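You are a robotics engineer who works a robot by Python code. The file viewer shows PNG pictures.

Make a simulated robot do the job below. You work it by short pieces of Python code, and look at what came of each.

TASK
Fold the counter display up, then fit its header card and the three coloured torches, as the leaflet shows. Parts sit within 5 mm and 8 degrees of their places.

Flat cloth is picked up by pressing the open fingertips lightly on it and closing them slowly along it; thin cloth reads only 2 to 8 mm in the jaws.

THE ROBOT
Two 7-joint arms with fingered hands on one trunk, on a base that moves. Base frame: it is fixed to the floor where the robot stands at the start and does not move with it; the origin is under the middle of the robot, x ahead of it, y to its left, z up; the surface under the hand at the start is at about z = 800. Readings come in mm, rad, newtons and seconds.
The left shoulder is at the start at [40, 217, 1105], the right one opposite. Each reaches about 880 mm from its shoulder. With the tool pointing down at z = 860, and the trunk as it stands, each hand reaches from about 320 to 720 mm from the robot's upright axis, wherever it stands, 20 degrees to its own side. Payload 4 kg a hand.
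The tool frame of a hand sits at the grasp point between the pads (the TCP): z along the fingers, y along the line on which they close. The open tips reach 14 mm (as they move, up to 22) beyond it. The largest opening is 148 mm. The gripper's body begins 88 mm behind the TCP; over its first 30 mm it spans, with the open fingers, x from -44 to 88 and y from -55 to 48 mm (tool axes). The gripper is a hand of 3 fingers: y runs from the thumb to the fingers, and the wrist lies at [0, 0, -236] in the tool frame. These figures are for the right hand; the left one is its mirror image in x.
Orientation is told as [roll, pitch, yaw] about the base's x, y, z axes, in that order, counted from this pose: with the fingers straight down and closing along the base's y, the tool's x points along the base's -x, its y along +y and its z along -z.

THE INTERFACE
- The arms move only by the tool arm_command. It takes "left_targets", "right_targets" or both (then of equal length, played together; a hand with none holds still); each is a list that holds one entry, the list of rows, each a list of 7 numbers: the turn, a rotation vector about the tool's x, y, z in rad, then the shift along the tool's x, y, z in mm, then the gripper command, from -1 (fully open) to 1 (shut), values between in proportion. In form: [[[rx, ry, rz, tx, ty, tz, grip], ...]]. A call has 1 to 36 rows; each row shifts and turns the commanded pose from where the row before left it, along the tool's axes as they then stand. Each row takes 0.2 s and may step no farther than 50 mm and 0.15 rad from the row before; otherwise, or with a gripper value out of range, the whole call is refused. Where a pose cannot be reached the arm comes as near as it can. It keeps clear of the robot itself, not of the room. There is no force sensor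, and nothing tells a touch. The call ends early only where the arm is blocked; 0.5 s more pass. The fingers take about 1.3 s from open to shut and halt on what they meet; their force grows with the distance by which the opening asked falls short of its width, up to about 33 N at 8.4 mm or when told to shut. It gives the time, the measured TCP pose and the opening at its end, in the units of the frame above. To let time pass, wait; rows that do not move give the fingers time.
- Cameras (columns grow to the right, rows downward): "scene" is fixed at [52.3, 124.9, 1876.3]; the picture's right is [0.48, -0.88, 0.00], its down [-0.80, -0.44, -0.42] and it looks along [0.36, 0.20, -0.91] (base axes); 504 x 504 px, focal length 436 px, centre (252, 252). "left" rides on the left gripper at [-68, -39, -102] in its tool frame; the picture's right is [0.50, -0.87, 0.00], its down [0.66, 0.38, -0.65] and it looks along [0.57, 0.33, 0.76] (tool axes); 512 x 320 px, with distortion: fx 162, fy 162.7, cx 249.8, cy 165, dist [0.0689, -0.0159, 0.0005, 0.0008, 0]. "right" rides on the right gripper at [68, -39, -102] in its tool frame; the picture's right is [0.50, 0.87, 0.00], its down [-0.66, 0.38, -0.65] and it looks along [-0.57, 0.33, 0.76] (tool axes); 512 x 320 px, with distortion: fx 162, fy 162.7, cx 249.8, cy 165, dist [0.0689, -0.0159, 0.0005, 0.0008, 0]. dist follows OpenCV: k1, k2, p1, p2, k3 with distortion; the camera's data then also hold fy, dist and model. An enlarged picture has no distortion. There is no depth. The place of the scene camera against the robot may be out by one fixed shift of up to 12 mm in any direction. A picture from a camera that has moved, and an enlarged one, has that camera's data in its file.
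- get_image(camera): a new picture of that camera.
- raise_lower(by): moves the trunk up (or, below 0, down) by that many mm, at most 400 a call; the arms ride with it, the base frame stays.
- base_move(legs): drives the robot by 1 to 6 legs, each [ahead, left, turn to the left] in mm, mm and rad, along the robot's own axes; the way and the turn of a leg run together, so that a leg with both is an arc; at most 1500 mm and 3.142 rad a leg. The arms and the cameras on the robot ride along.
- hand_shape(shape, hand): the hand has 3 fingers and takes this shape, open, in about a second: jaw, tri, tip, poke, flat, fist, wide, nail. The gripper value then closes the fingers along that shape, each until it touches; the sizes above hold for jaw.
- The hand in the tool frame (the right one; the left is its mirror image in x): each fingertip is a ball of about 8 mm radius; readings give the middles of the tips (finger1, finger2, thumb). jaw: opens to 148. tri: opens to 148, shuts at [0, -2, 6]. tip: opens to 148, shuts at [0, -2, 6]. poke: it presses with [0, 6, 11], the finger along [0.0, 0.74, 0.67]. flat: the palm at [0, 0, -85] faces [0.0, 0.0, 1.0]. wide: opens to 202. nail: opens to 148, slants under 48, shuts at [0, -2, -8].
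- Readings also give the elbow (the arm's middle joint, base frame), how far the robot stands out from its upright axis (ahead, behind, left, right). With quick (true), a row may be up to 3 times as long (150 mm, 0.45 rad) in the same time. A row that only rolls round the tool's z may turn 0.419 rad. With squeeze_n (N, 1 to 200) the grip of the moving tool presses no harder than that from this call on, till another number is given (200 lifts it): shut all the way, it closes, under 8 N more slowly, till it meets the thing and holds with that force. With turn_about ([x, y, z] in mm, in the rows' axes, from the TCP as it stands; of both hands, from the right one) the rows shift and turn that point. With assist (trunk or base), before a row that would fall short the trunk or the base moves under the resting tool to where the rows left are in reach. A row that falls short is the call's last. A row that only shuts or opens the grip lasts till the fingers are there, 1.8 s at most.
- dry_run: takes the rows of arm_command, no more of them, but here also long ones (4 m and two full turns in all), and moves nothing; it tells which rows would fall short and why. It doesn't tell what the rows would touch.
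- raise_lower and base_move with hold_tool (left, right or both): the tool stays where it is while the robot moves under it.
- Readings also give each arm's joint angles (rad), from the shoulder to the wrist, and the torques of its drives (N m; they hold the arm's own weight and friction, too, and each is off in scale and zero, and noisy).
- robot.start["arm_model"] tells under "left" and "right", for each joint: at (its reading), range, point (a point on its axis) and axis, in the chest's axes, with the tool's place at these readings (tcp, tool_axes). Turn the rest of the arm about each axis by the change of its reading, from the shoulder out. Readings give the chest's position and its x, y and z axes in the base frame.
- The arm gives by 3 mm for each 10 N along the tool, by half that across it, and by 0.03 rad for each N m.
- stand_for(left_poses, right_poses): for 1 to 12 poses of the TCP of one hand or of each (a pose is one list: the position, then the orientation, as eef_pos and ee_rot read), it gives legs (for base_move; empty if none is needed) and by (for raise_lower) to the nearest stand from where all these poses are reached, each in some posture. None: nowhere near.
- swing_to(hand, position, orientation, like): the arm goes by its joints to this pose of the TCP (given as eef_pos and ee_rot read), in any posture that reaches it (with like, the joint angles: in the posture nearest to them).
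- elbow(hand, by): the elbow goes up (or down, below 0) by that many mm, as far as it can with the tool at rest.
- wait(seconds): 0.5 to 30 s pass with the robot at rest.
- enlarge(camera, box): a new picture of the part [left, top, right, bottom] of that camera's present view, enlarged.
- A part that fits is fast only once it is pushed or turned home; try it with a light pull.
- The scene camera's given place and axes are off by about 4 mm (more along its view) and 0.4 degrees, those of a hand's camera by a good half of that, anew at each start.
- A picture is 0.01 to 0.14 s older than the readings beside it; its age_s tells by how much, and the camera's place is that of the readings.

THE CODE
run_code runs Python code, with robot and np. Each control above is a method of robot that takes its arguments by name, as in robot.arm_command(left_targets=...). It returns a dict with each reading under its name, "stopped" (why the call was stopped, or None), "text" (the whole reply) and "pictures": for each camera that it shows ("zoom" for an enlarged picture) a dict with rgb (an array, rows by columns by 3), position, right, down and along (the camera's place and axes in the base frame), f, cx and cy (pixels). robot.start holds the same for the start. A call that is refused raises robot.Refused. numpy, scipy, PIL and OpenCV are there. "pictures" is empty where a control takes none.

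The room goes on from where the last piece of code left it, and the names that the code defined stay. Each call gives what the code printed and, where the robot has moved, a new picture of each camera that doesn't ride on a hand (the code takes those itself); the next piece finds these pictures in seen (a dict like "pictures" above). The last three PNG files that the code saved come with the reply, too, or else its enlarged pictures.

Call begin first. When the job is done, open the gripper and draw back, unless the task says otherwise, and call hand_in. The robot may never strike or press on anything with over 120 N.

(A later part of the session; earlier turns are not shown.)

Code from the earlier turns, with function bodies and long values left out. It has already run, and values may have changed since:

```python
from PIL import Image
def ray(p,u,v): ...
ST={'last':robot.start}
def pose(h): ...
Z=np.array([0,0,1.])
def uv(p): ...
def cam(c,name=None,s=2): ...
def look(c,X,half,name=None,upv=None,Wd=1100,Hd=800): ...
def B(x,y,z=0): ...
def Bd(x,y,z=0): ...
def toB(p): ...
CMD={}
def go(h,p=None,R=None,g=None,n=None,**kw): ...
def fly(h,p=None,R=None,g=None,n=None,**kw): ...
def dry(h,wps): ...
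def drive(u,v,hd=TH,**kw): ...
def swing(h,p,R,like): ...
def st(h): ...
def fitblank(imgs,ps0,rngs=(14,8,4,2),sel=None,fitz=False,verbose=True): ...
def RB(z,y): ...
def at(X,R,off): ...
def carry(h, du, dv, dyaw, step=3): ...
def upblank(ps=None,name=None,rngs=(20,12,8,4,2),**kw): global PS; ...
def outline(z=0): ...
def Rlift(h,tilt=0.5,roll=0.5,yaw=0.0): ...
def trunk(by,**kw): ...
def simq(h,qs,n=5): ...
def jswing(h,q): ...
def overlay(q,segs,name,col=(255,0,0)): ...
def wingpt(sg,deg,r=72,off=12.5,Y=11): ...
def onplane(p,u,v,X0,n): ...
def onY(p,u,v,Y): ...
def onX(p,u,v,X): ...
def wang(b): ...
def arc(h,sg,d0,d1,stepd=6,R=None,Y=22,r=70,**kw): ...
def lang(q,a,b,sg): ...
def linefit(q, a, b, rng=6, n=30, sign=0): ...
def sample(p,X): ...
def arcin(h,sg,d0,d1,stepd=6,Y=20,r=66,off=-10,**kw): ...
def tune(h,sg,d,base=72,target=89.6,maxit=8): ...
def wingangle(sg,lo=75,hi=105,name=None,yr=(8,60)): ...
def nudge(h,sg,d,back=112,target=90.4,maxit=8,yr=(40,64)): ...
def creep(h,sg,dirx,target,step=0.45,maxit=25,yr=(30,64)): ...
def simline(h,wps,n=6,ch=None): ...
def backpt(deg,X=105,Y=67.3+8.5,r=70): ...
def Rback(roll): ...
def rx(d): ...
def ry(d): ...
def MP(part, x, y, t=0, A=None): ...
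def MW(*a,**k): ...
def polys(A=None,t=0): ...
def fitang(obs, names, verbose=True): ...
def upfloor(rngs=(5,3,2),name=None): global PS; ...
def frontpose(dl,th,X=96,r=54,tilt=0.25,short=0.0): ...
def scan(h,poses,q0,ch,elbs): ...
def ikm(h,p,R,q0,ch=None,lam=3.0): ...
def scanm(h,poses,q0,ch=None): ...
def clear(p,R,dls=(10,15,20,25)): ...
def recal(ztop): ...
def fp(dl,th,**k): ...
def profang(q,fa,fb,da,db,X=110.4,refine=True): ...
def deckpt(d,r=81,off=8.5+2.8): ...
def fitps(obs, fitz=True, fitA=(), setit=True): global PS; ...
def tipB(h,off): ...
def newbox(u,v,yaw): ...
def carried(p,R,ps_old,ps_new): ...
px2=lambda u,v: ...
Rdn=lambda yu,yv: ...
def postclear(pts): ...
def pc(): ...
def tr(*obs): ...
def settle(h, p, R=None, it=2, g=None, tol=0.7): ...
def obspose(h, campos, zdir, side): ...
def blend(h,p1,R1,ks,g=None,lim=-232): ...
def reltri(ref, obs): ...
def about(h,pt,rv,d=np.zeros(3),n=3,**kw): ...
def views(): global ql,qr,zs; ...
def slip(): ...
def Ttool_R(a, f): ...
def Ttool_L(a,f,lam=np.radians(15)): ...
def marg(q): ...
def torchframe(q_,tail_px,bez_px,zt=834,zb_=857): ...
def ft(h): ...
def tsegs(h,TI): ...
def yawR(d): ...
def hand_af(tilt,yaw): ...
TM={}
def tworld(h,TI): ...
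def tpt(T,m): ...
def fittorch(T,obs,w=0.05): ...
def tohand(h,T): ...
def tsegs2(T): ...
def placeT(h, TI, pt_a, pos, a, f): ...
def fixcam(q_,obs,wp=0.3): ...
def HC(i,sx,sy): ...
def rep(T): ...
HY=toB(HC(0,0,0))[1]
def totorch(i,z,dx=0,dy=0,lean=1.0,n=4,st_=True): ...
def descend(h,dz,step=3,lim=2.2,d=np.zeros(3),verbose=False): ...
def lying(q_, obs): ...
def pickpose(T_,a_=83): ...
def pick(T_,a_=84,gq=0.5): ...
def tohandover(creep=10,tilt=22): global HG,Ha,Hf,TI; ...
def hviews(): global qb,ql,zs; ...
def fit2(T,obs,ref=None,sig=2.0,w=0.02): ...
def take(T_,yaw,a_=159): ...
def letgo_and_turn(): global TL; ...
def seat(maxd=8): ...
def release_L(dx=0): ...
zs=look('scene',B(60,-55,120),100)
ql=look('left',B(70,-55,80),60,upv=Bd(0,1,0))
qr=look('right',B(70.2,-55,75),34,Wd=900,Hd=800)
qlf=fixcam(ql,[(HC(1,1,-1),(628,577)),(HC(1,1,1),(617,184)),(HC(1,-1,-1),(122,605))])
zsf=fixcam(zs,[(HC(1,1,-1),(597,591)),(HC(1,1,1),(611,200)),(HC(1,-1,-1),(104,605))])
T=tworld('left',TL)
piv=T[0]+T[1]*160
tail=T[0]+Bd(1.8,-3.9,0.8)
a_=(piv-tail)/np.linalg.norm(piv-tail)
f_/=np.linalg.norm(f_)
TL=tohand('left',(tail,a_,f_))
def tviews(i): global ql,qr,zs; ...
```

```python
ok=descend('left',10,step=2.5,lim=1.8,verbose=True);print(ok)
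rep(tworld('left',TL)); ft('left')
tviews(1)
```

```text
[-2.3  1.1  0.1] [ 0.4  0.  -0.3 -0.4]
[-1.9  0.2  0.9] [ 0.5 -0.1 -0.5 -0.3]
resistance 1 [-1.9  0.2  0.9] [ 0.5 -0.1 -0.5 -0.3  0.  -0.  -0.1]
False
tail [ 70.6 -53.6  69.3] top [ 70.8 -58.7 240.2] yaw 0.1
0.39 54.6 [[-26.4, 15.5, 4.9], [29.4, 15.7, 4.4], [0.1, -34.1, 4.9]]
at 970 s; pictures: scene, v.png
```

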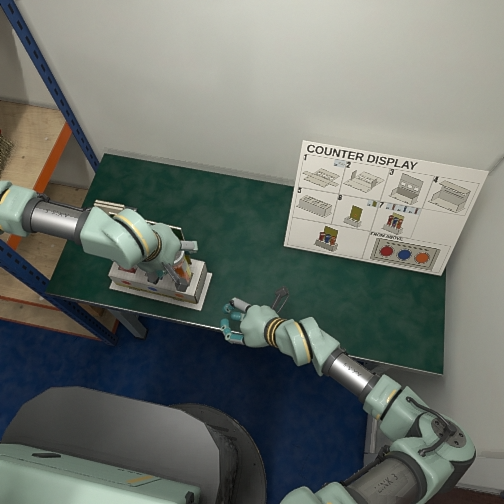

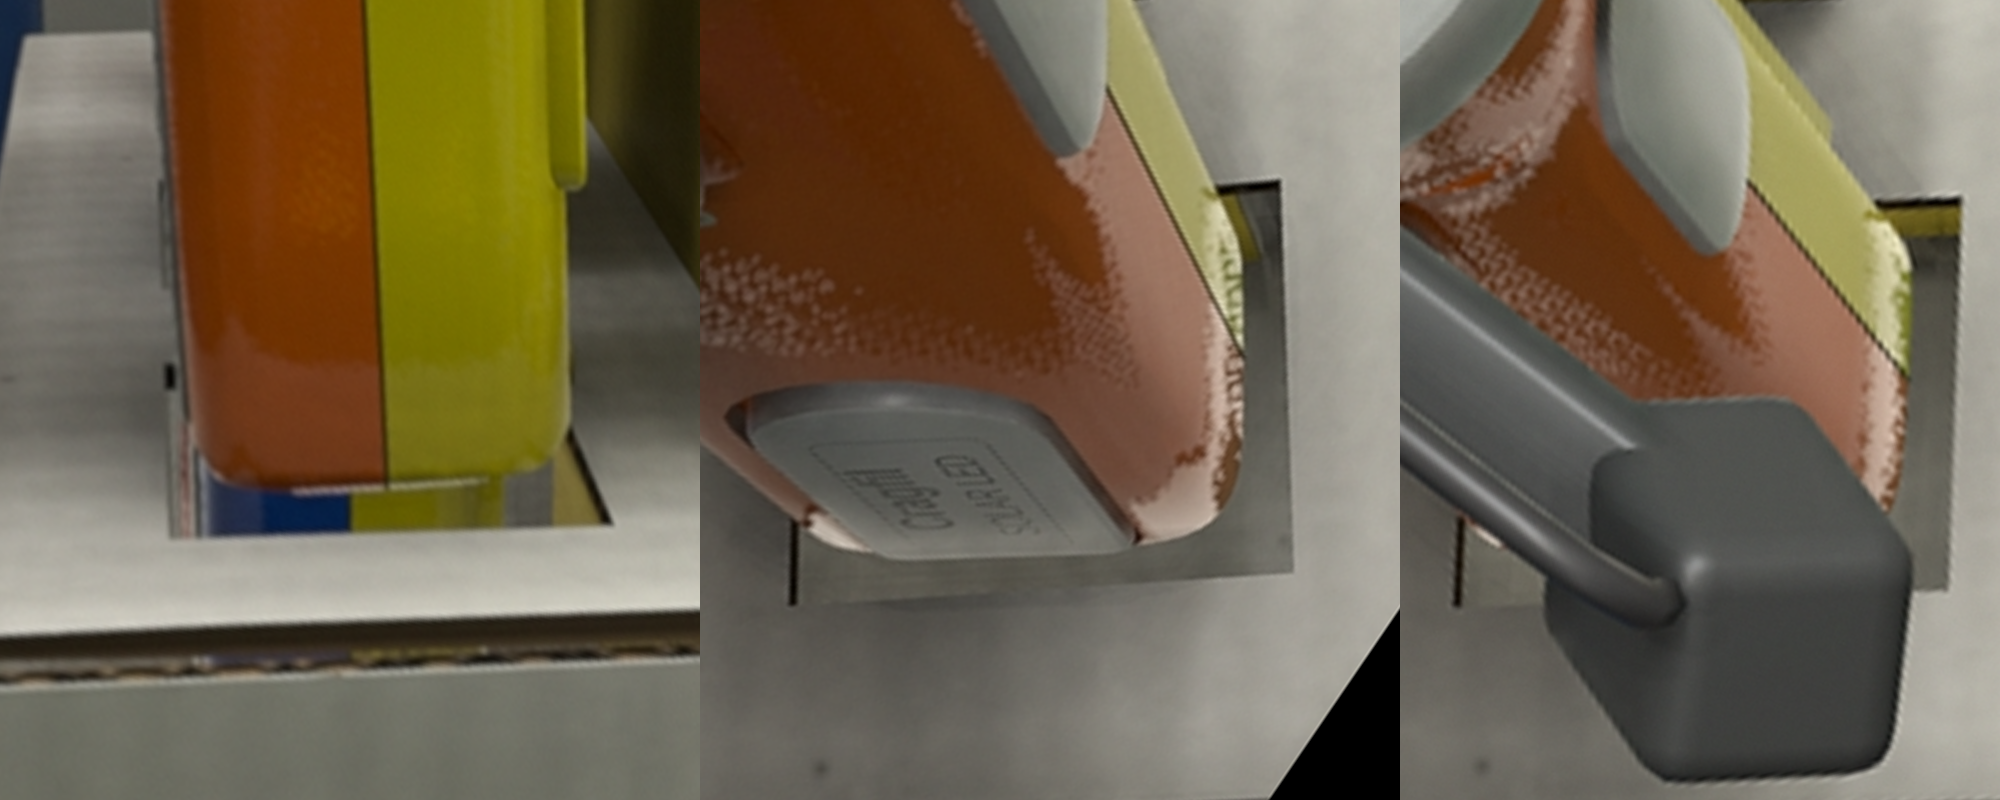

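```python
ok=descend('left',8,step=2,lim=1.8,verbose=True);print(ok)
rep(tworld('left',TL)); ft('left')
tviews(1)
```

```text
[-1.5  0.9 -0.2] [-0.4 -0.4  0.  -0. ]
[-1.1  2.2  1.7] [-0.4 -0.   0.1 -0.1]
[-0.6 -0.3  0.7] [ 0.1 -0.6  0.   0. ]
[-2.2  0.   1.2] [-0.1 -0.5 -0.3  0.6]
True
tail [ 71.3 -54.4  61.6] top [ 71.  -58.9 232.5] yaw 0.2
0.39 54.5 [[-26.4, 15.5, 4.9], [29.4, 15.7, 4.4], [0.1, -34.1, 4.9]]
at 972 s; pictures: scene, v.png
```

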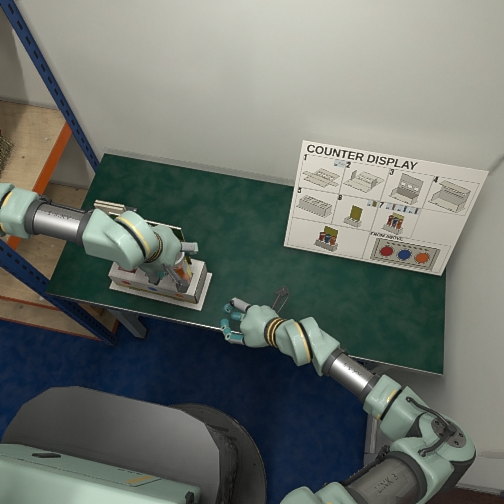

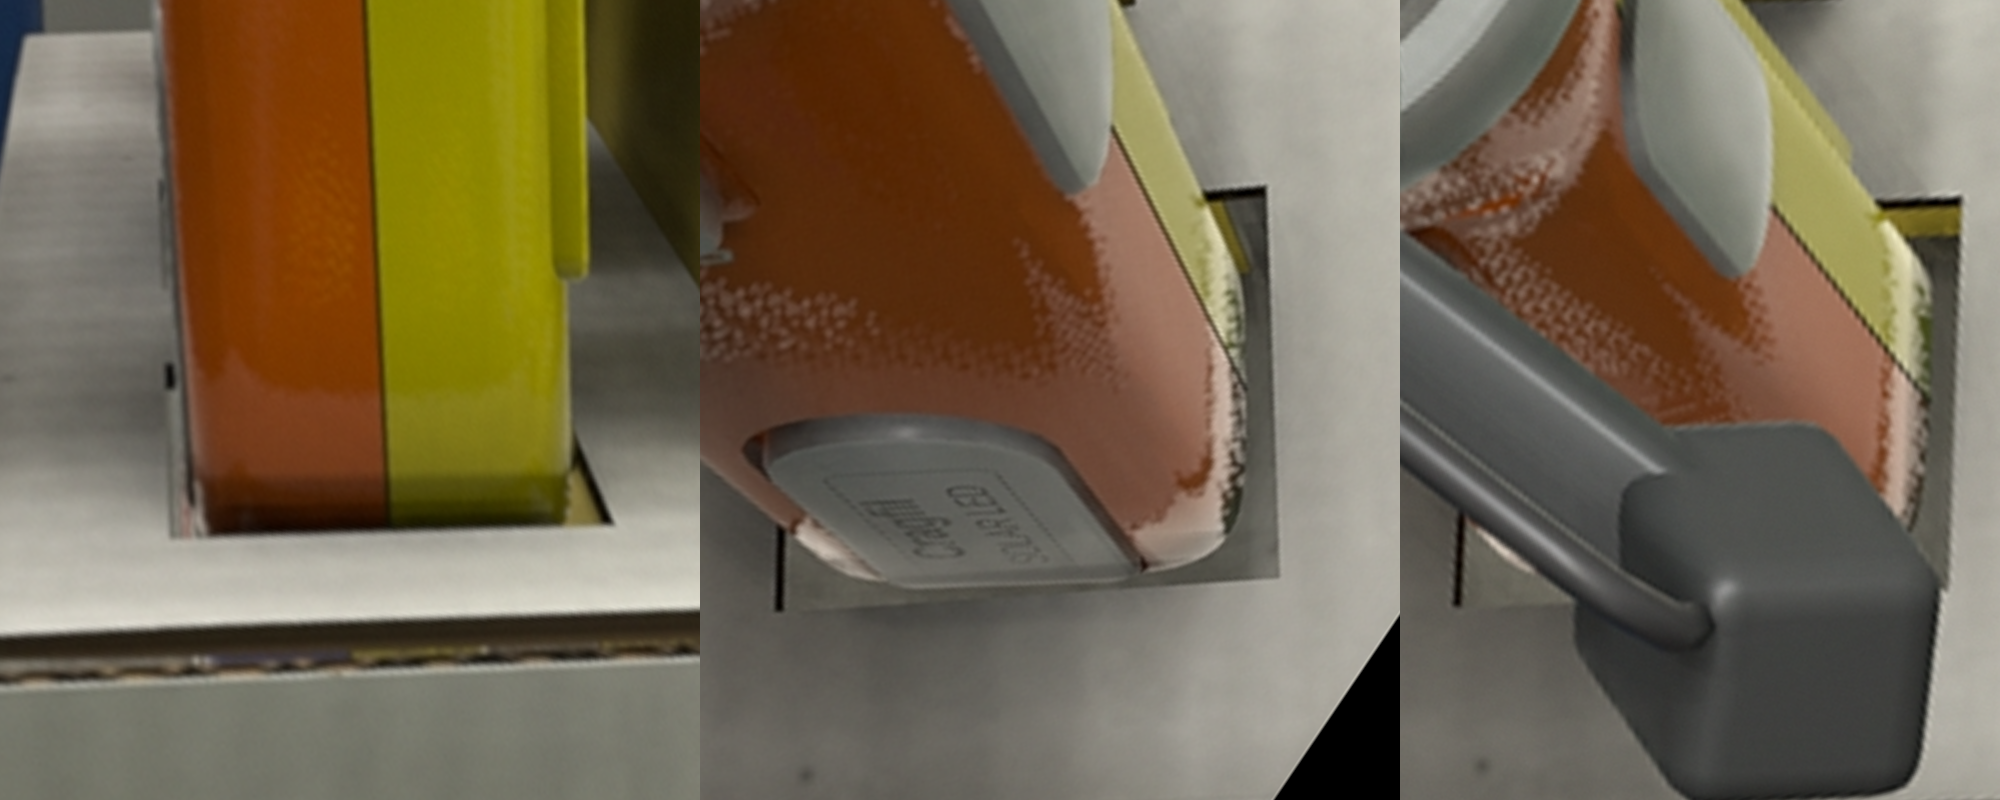

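```python
about('left',B(70.2,HY,68),Bd(1,0,0)*-np.radians(0.6),quiet=True)
rep(tworld('left',TL))
ok=descend('left',40,step=5.8,lim=2.5,d=Bd(-1.0,0.5,0),verbose=True);print(ok)
rep(tworld('left',TL)); ft('left')
qr=look('right',B(70.2,-50,135),95,Wd=800,Hd=900)
ql=look('left',B(50,-50,165),80,Wd=1000,Hd=900,upv=Bd(0,1,0))
Image.fromarray(np.hstack([qr['rgb'],ql['rgb']])).save('v.png')
```

```text
tail [ 70.7 -54.7  59.9] top [ 70.6 -57.9 230.9] yaw 0.1
[-2.   1.8 -0.2] [-1.  -0.8 -0.6  0.1]
[-0.8 -0.2  0.2] [-1.  -1.  -0.5 -0.2]
[-1.9  0.6  0.6] [-0.5 -0.3 -0.5  0.6]
[-1.4 -0.5  0.2] [-1.  -0.8 -0.6  0.4]
[-0.3 -0.3 -0.6] [-0.5 -1.2 -0.7  0.8]
[ 0.5  1.  -0.9] [-1.2 -1.  -0.7  0.4]
[-1.   1.2 -0.6] [ 0.3 -1.  -0.3  0.5]
True
tail [ 68.7 -52.3  19.7] top [ 68.7 -55.6 190.7] yaw 0.2
0.39 54.5 [[-26.4, 15.5, 4.9], [29.4, 15.7, 4.4], [0.1, -34.1, 4.9]]
at 979 s; pictures: scene, v.png
```

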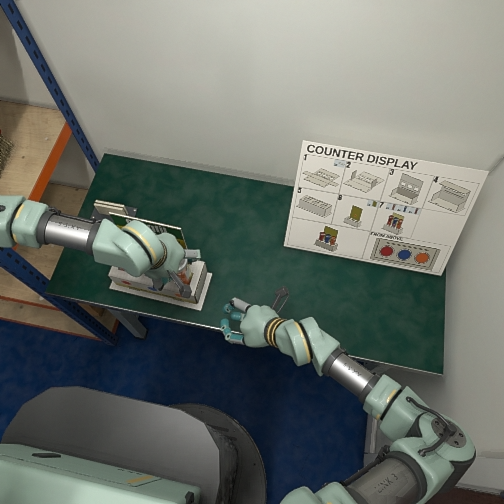

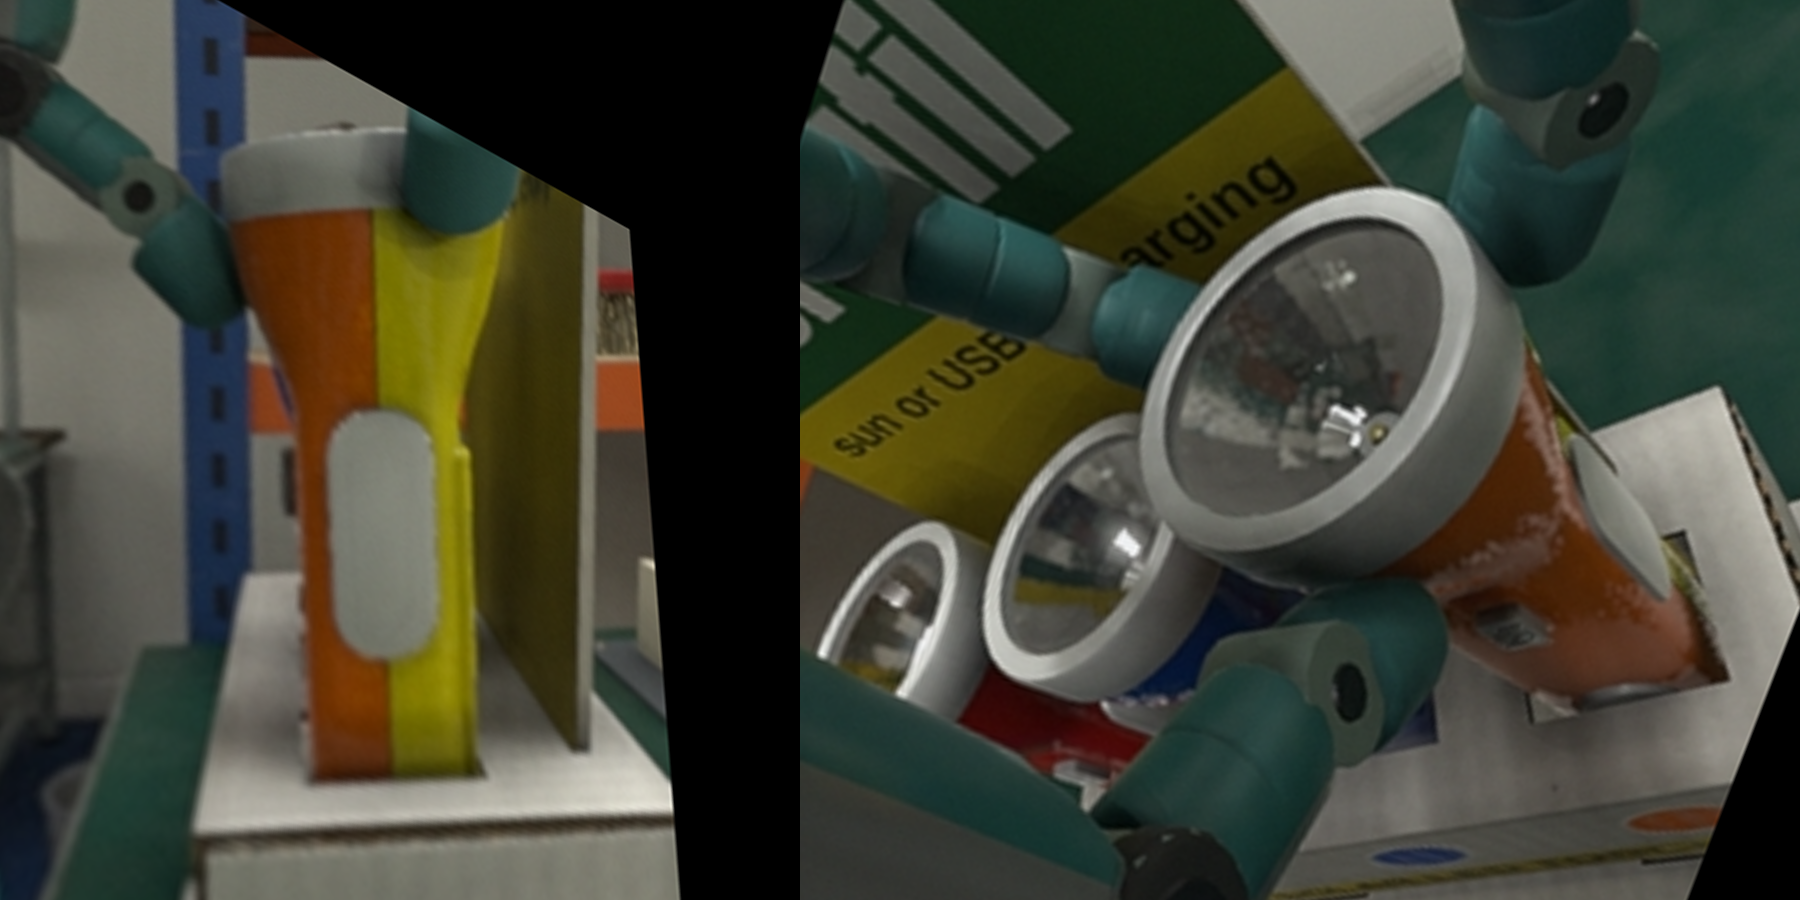

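```python
def tipsB(h='left'):
    p_,R_=pose(h)
    k=[x for x in ST['last'] if x.startswith(h) and 'tip' in x.lower()]
    return k
print(tipsB())
p_,R_=pose('left')
for t_ in [[-26.4, 15.5, 4.9], [29.4, 15.7, 4.4], [0.1, -34.1, 4.9]]:
    q_=toB(p_+R_@np.array(t_));print(np.round(q_,1),round(float(np.hypot(q_[0],q_[1]+55)),1))
ok=descend('left',13,step=4.4,lim=2.5,d=Bd(1.3,-0.7,0),verbose=True);print(ok)
rep(tworld('left',TL)); ft('left')
qr=look('right',B(70.2,-50,125),85,Wd=800,Hd=900)
ql=look('left',B(40,-50,165),70,Wd=1000,Hd=900,upv=Bd(0,1,0))
Image.fromarray(np.hstack([qr['rgb'],ql['rgb']])).save('v.png')
```

```text
['left_fingertips']
[ 97.3 -45.9 184.9] 97.7
[ 42.  -38.5 186.4] 45.1
[ 64.5 -88.7 168.8] 72.8
[-0.2  0.3 -0.7] [-1.2  0.  -0.3  0.6]
[-0.7 -0.4  0.1] [-1.3  0.   0.2 -0.1]
[-1.6  0.6 -0.3] [-1.2  0.9 -0.3  0.1]
True
tail [ 70.9 -54.1   7. ] top [ 70.7 -56.8 178. ] yaw 0.2
0.39 54.2 [[-26.4, 15.5, 4.9], [28.3, 16.8, 5.4], [0.1, -34.1, 4.9]]
at 982 s; pictures: scene, v.png
```

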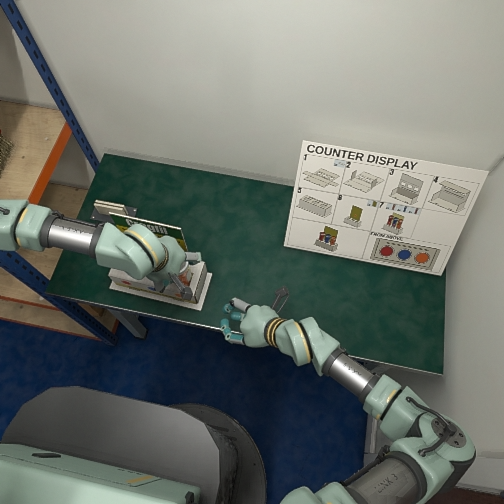

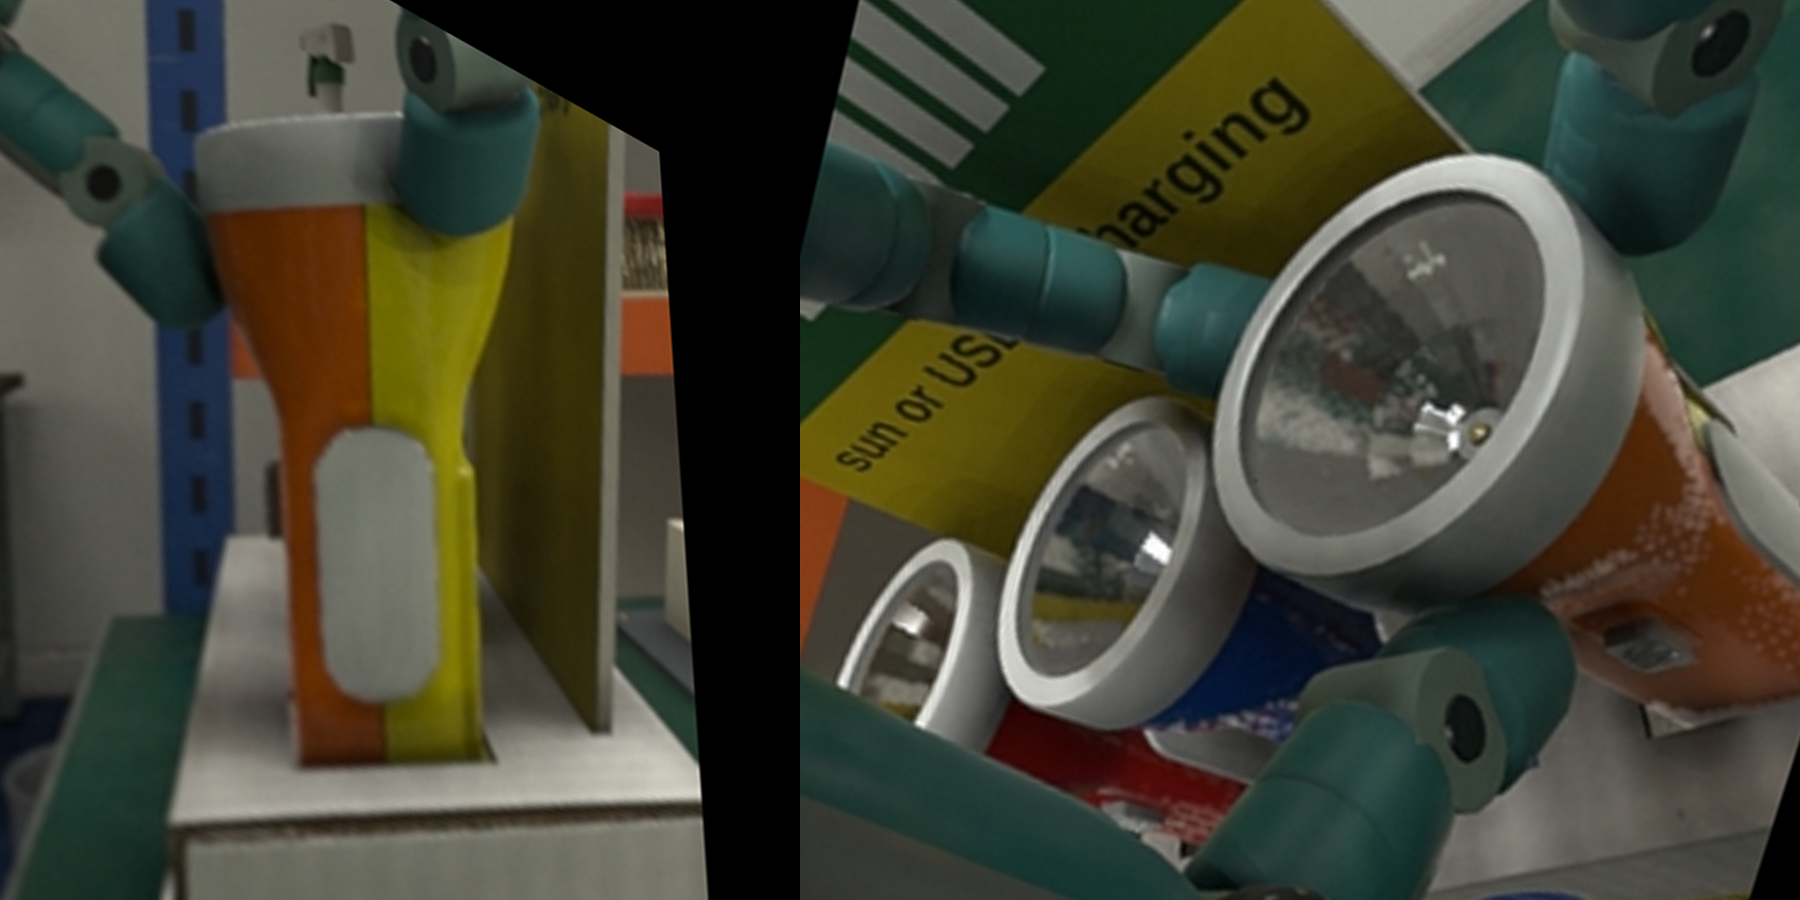

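```python
about('left',B(70.2,HY,68),Bd(1,0,0)*-np.radians(0.5),quiet=True)
ok=descend('left',5,step=2.5,lim=2.5,verbose=True);print(ok)
rep(tworld('left',TL)); ft('left')
print(seat(7.5))
rep(tworld('left',TL)); ft('left')
qr=look('right',B(70.2,-50,120),85,Wd=800,Hd=900)
ql=look('left',B(40,-50,165),70,Wd=1000,Hd=900,upv=Bd(0,1,0))
Image.fromarray(np.hstack([qr['rgb'],ql['rgb']])).save('v.png')
```

```text
[-1.5 -0.4  0.8] [-1.   0.2 -0.7  0.4]
[-0.9 -0.4  0.4] [-1.3  0.1 -0.5  0.4]
True
tail [ 71.8 -53.8   2.8] top [ 71.6 -55.1 173.8] yaw 0.3
0.39 54.4 [[-26.4, 15.5, 4.9], [28.7, 16.0, 5.2], [-0.2, -33.7, 5.2]]
[-0.6 -0.3  0.2] [ 0.4 -0.1 -0.  -0.1] [ 71.9 -53.6   1.1]
[-0.2  0.5  0.9] [ 0.4  0.2  0.  -0.2] [ 71.1 -53.3   0.3]
[ 0.2  0.5 -0.3] [ 0.4 -0.1 -0.1 -0.3] [ 71.  -53.2  -2.4]
[0.1 0.4 1. ] [ 0.3  0.3  0.  -0.4] [ 71.1 -53.3  -2.6]
[-0.4 -0.3  2.3] [-1.6  0.3 -1.  -0.3] [ 71.9 -53.4  -2.8]
True
tail [ 71.9 -53.4  -2.8] top [ 71.5 -54.6 168.2] yaw 0.1
0.39 54.7 [[-28.6, 17.0, 5.2], [28.7, 16.0, 5.2], [-0.2, -32.3, 3.7]]
at 987 s; pictures: scene, v.png
```

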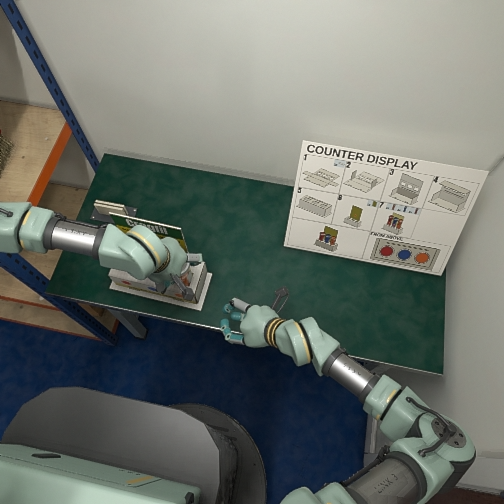

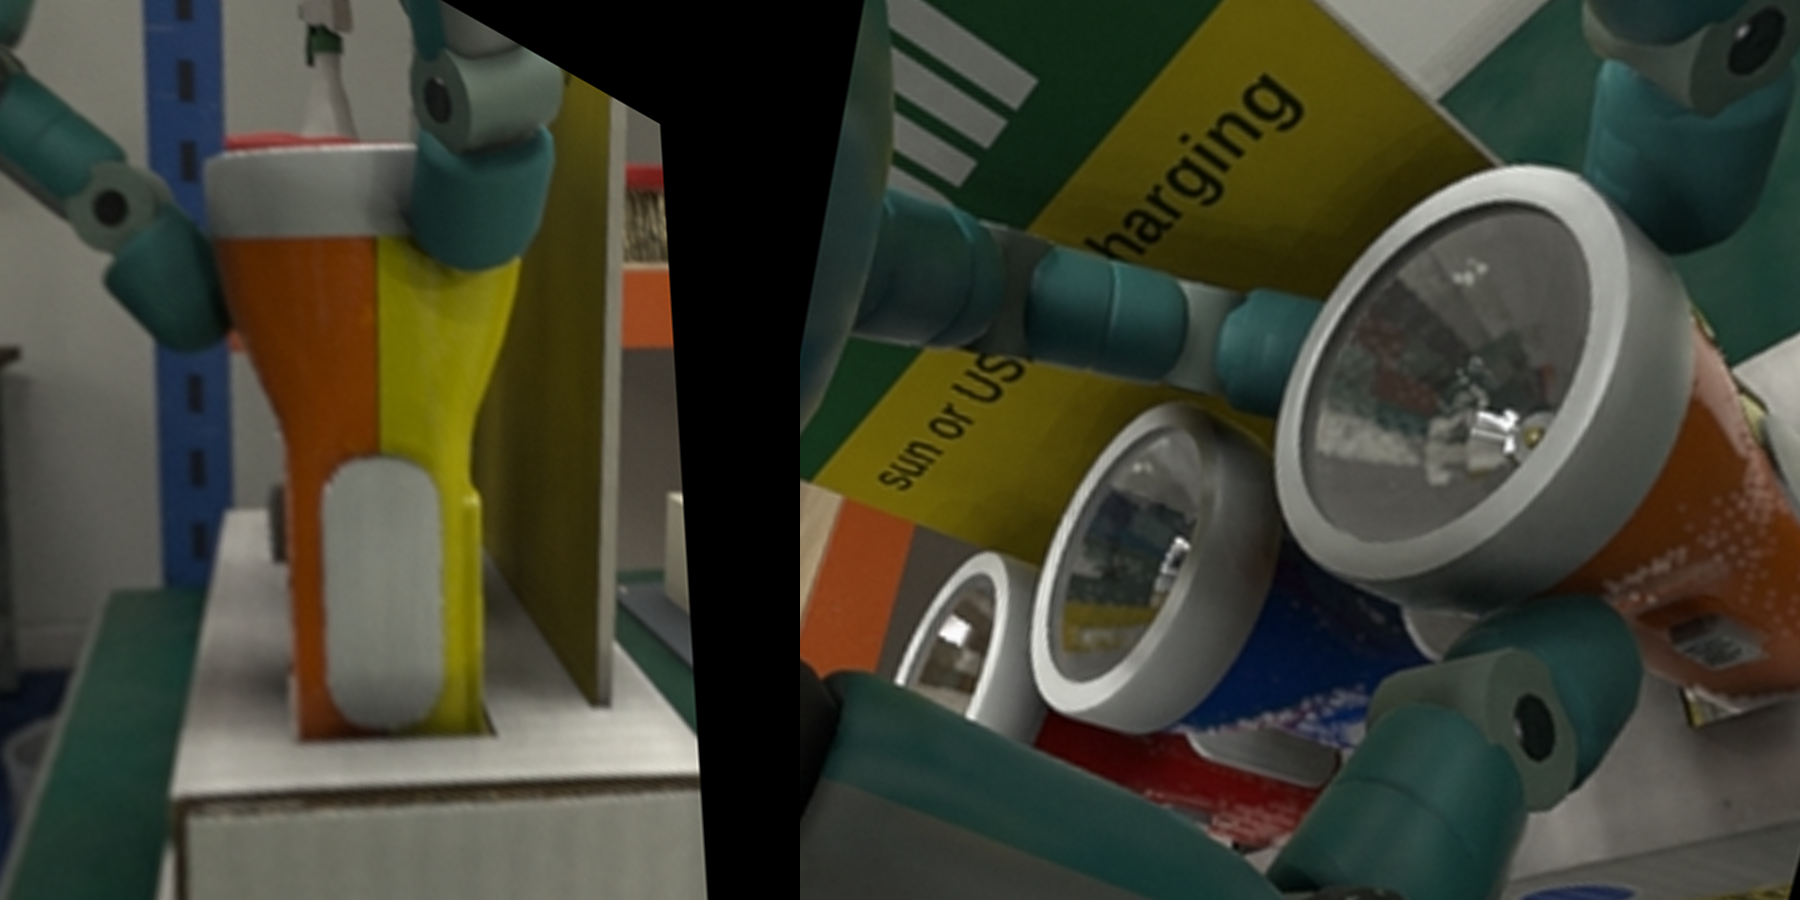

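```python
go('left',CMD['left'][0]+Bd(-1.0,-0.7,0.5),None,None,2,quiet=True)
rep(tworld('left',TL))
release_L(+0.5)
fly('left',CMD['left'][0]+Z*50+Bd(0,-40,0))
print(pc())
qr=look('right',B(70.2,-50,110),100,Wd=800,Hd=900)
ql=look('left',B(0,-50,140),140,Wd=1100,Hd=900,upv=Bd(0,1,0))
Image.fromarray(np.hstack([qr['rgb'],ql['rgb']])).save('v.png')
```

```text
tail [ 70.3 -53.1  -3.3] top [ 69.9 -54.3 167.7] yaw 0.1
0.25 57.3 [[-29.9, 17.4, 6.1], [30.9, 18.2, 5.9], [-0.1, -34.6, 4.5]]
0.13 62.1 [[-32.8, 20.1, 6.6], [33.5, 18.8, 5.4], [0.3, -38.5, 6.0]]
left uvz [ 409.9  356.3 1019.6] B [ 69.5 -68.6 216.6] err [-1.7  1.5 -0.9] [-0.003  0.001 -0.002] open 69.7 q [ 1.5   0.41 -1.74  1.97  1.59 -1.65  1.94] elb [ 300.  639. 1290.]
left uvz [ 369.   357.9 1071.1] B [  69.7 -109.6  268.1] err [-1.  -0.2  1.5] [-0.002 -0.004  0.005] open 69.7 q [ 1.64  0.42 -1.75  2.15  1.72 -1.71  2.11] elb [ 301.  644. 1336.]
148
at 996 s; pictures: scene, v.png
```

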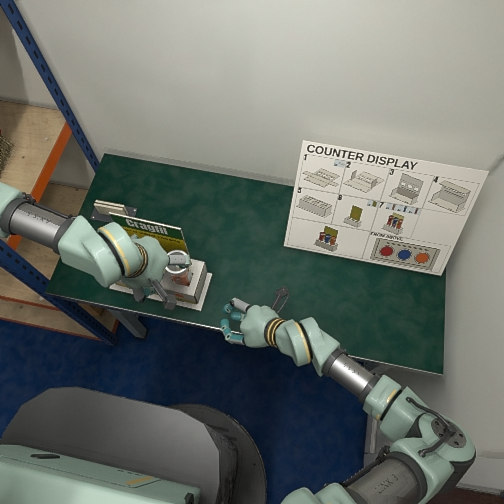

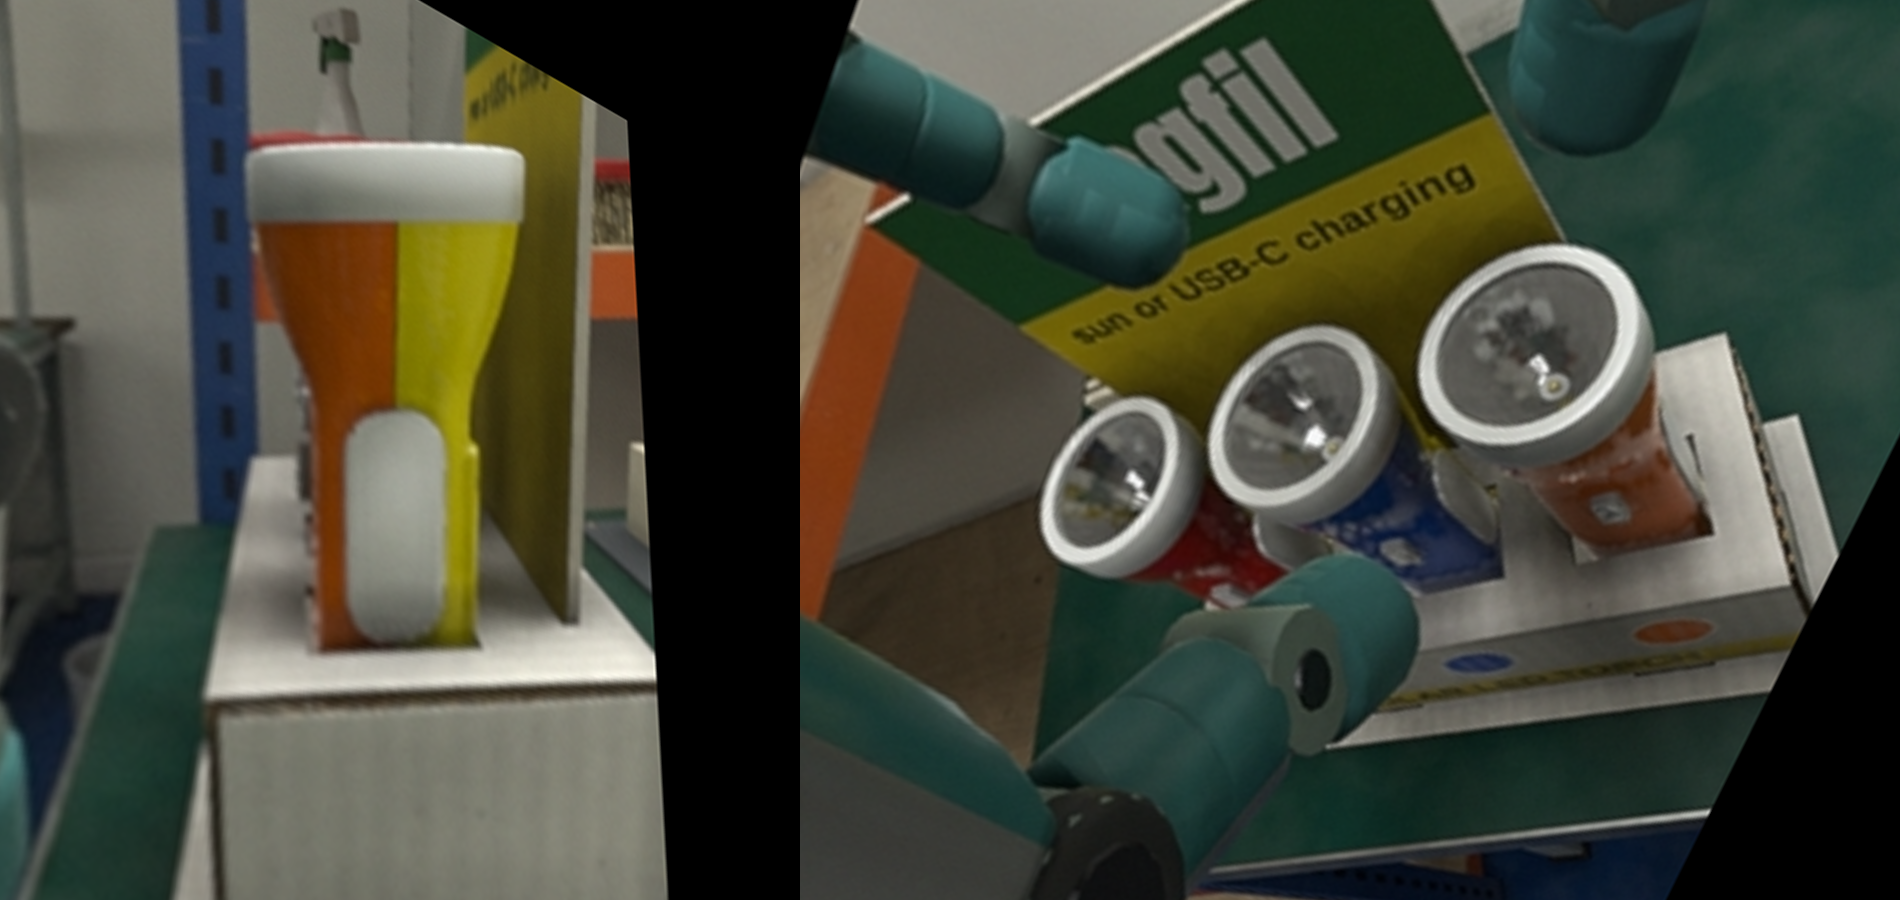

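```python
st('left');st('right')
print({k:v for k,v in ST['last'].items() if k not in('pictures','text')})
```

```text
left err [-0.599 -0.12   0.9  ] [-0.001 -0.002  0.003] tipz [269.1, 270.0, 248.9] [[-37.2, 21.9, 6.0], [36.6, 21.5, 5.9], [0.0, -41.9, 5.9]] [16.4, -0.01, 5.25, 0.56, -0.22, -0.15, -0.02]
right err [-0.824  0.659  0.338] [ 0.    -0.002  0.002] tipz [72.1, 79.5, 91.0] [[12.2, 6.8, 5.9], [-13.3, 8.2, 6.0], [-0.1, -14.7, 5.4]] [11.08, 5.87, 6.33, 2.85, 0.17, -0.43, -0.07]
{'stopped': None, 'time': 996.3, 'left_eef_pos': [250.8, 448.7, 1071.1], 'left_ee_rot': [0.331, 0.013, -1.458], 'left_opening': 69.7, 'left_shape': 'tri', 'left_fingertips': [[-37.2, 21.9, 6.0], [36.6, 21.5, 5.9], [0.0, -41.9, 5.9]], 'left_joint angles': [1.635, 0.421, -1.749, 2.149, 1.721, -1.71, 2.114], 'left_joint torques': [16.4, -0.01, 5.25, 0.56, -0.22, -0.15, -0.02], 'left_elbow': [103.5, 703.2, 1336.2], 'right_eef_pos': [270.4, 308.2, 887.6], 'right_ee_rot': [-0.8, -0.334, 2.782], 'right_opening': 14.2, 'right_shape': 'jaw', 'right_fingertips': [[12.2, 6.8, 5.9], [-13.3, 8.2, 6.0], [-0.1, -14.7, 5.4]], 'right_joint angles': [0.719, 0.857, -1.36, 1.888, -2.117, 0.574, -0.044], 'right_joint torques': [11.08, 5.87, 6.33, 2.85, 0.17, -0.43, -0.07], 'right_elbow': [178.4, -123.3, 1130.5], "left joints allow a turn about the tool's z of": [5.236, -0.873], 'trunk travel left (down, up)': [-491.0, 15.0], 'robot x, y, heading': [-170.0, 267.7, 0.295], 'stands out': [507.0, 276.0, 401.0, 546.0], 'chest position': [-162.6, 268.8, 1322.8], 'chest axes': [[0.9572, 0.2895, -0.004], [-0.2895, 0.9572, 0.0008], [0.0041, 0.0004, 1.0]]}
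at 996 s; pictures: none, as the robot has not moved
```

```python
pL,RL=CMD['left']
for tgt in [B(40,-200,300),B(0,-220,300),B(-40,-240,280)]:
    simline('left',[(tgt,RL)]);print(dry('left',[(tgt,RL,None,None)]))
pR,RR=CMD['right']
simline('right',[(B(240,-190,110),RR)])
print(robot.start['arm_model']['left'])
```

```text
[ 1.77  0.48 -1.79  2.5   1.8  -1.75  2.4 ] res 0.0 elb [ 289.  662. 1386.]
every row is in reach
[ 2.15  0.45 -2.23  2.5   1.64 -1.18  2.17] res 20.1 elb [ 250.  657. 1495.]
left hand would fall short: row 1 (row 1: joint 4 at its end (1 is at the shoulder); short by 26.0 mm and 0.0 rad; the last pose is in reach with the trunk moved by -150.0 mm; with assist the robot looks for a place from which the rows are in reach)
[ 2.25  0.47 -2.51  2.5   1.5  -0.92  2.01] res 38.0 elb [ 232.  667. 1516.]
left hand would fall short: row 2 (row 2: joint 4 at its end (1 is at the shoulder); short by 60.0 mm and 0.0 rad; the last pose is in reach with the trunk moved by -200.0 mm; with assist the robot looks for a place from which the rows are in reach)
[ 0.6   1.01 -1.31  2.13 -2.31  0.59  0.11] res 0.0 elb [  88. -208. 1147.]
{'at': [0.22864, 2.31361, 0.19303, 1.89613, -1.44862, 2.10085, -1.91829], 'range': [[-1.15192, 2.96706], [-0.40143, 2.56563], [-2.56563, 2.56563], [0.03491, 2.51327], [-2.86234, 2.86234], [-2.86234, 2.86234], [-3.00197, 3.00197]], 'point': [[36.5, 144.2, 1.2], [36.5, 214.3, 1.4], [19.5, 294.9, 73.7], [7.5, 478.9, 253.2], [94.1, 466.7, 287.3], [268.6, 399.0, 312.4], [268.9, 399.2, 257.4]], 'axis': [[0.0, -1.0, -0.002], [0.9733, -0.0005, 0.2297], [0.1554, -0.7352, -0.6598], [0.3527, 0.6652, -0.6581], [-0.924, 0.3586, -0.1328], [-0.298, 0.8125, 0.501], [-0.0054, -0.003, 1.0]], 'slides': [False, False, False, False, False, False, False], 'tcp':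 [269.9, 399.7, 76.7], 'tool_axes': [[-1.0, -0.0005, -0.0053], [-0.0005, 1.0, 0.003], [0.0054, 0.003, -1.0]]}
at 996 s; pictures: scene
```

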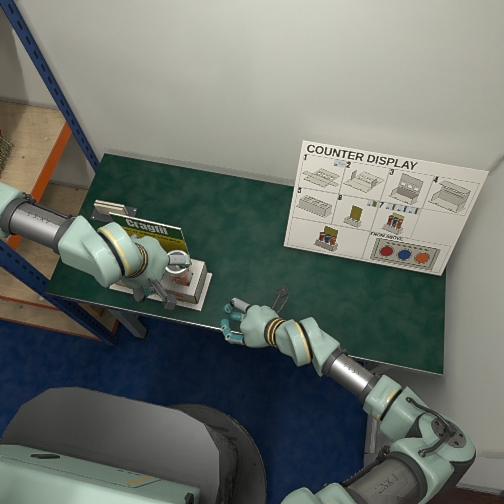

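```python
fly('left',B(55,-180,285))
fly('right',B(235,-180,110))
a=cam('right');b=cam('left')
Image.fromarray(np.hstack([a['rgb'],b['rgb']])).resize((2048,640),Image.LANCZOS).save('v.png')
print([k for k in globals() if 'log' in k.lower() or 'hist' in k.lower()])
import glob,os
print(sorted(glob.glob('*.png'),key=os.path.getmtime)[:80])
```

```text
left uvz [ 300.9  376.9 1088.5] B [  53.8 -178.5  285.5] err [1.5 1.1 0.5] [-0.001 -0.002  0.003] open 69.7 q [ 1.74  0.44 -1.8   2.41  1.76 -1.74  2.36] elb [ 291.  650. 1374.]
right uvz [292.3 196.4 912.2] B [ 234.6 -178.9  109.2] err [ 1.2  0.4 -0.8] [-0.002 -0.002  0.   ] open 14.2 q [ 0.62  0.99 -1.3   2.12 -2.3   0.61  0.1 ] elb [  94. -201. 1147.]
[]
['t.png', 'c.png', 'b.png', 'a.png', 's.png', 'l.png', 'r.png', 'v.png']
at 998 s; pictures: scene
```

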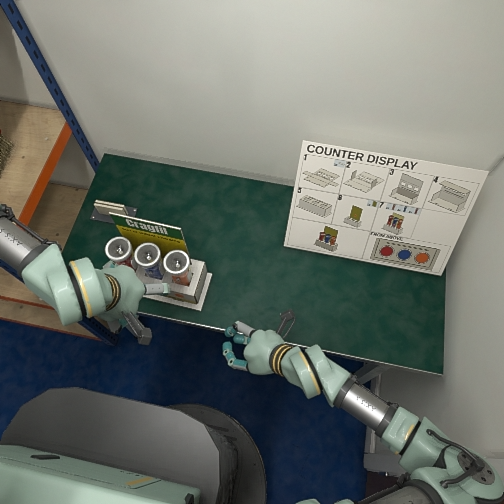

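View /v.png

```text
The path /v.png does not exist. Please provide a valid path.
```

```python
print(os.getcwd())
Image.fromarray(np.hstack([a['rgb'],b['rgb']])).resize((2048,640),Image.LANCZOS).save('w.png')
zs=look('scene',B(0,-40,120),150,'s.png')
```

```text
/workdir/runs/start0
at 998 s; pictures: s.png
```

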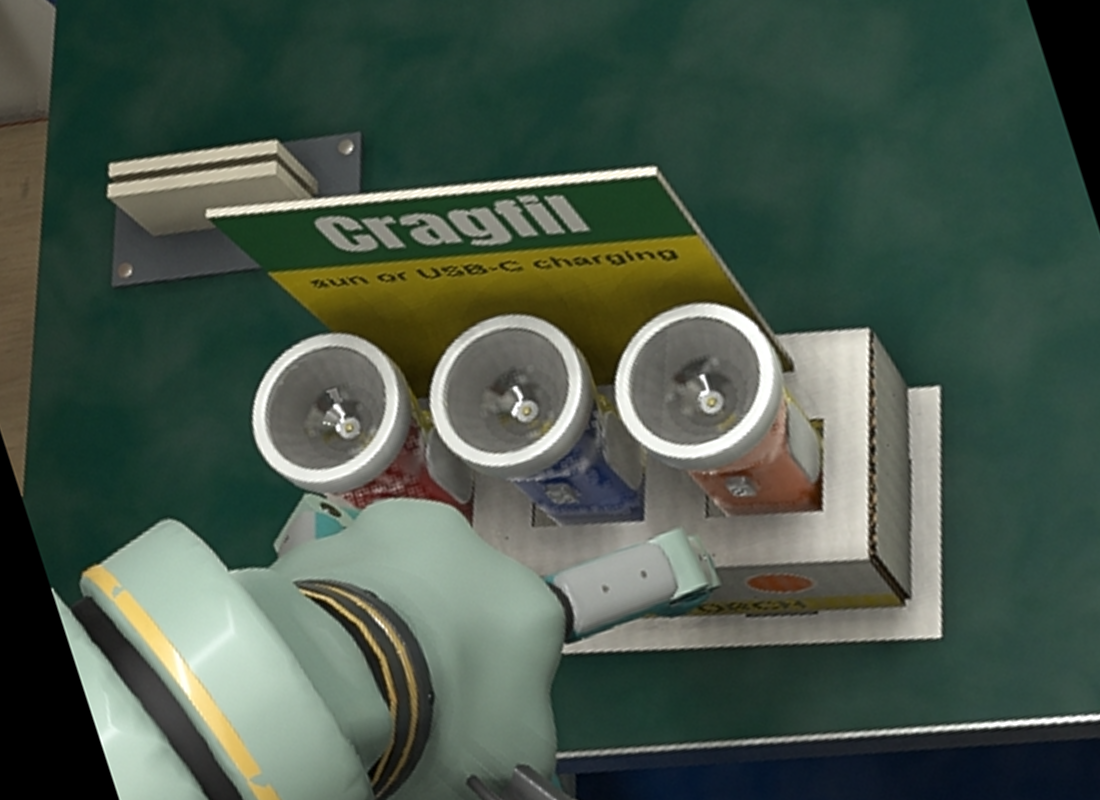

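```python
a=cam('right');b=cam('left')
Image.fromarray(np.hstack([a['rgb'],b['rgb']])).resize((2000,625),Image.LANCZOS).save('floor1.png')
for q in(a,b):
    print(np.round(uv(q['position'])),[np.round(uv(q[k]),2) for k in('right','down','along')])
```

```text
[340. 101. 983.] [array([-0.16, -0.65, -0.75]), array([-0.89, -0.24,  0.39]), array([-0.43,  0.73, -0.54])]
[ 220.  327. 1170.] [array([-0.71,  0.65, -0.27]), array([0.27, 0.6 , 0.75]), array([ 0.65,  0.46, -0.61])]
at 998 s; pictures: floor1.png
```

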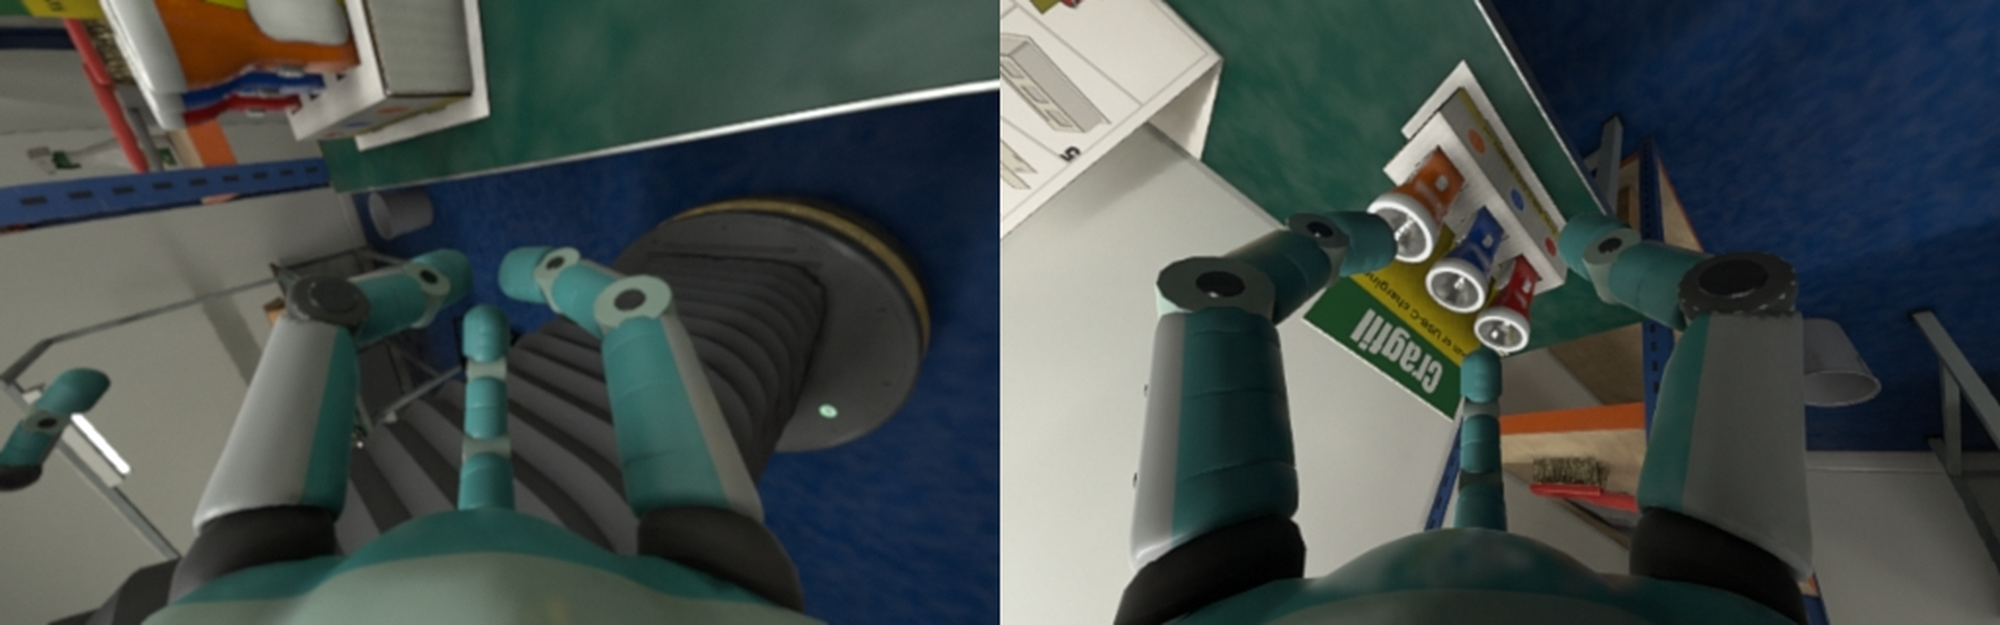

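```python
r=drive(-226,305);print(r['stopped'],r['robot x, y, heading'])
zs=look('scene',B(0,-40,110),150,'s.png')
ql=look('left',B(0,-55,110),170,'l.png',Wd=1100,Hd=900)
qr=look('right',B(0,-55,100),150,'r.png',Wd=1100,Hd=900)
print(np.round(toB(ql['position'])),np.round(toB(qr['position'])))
```

```text
base [-222.95  306.45    0.  ] 0.298 None [452.0, 276.0, 415.0, 578.0]
None [-301.5, 229.6, 0.298]
[ 114. -394.  368.] [ 334. -262.  180.]
at 1001 s; pictures: scene, s.png, l.png, r.png
```

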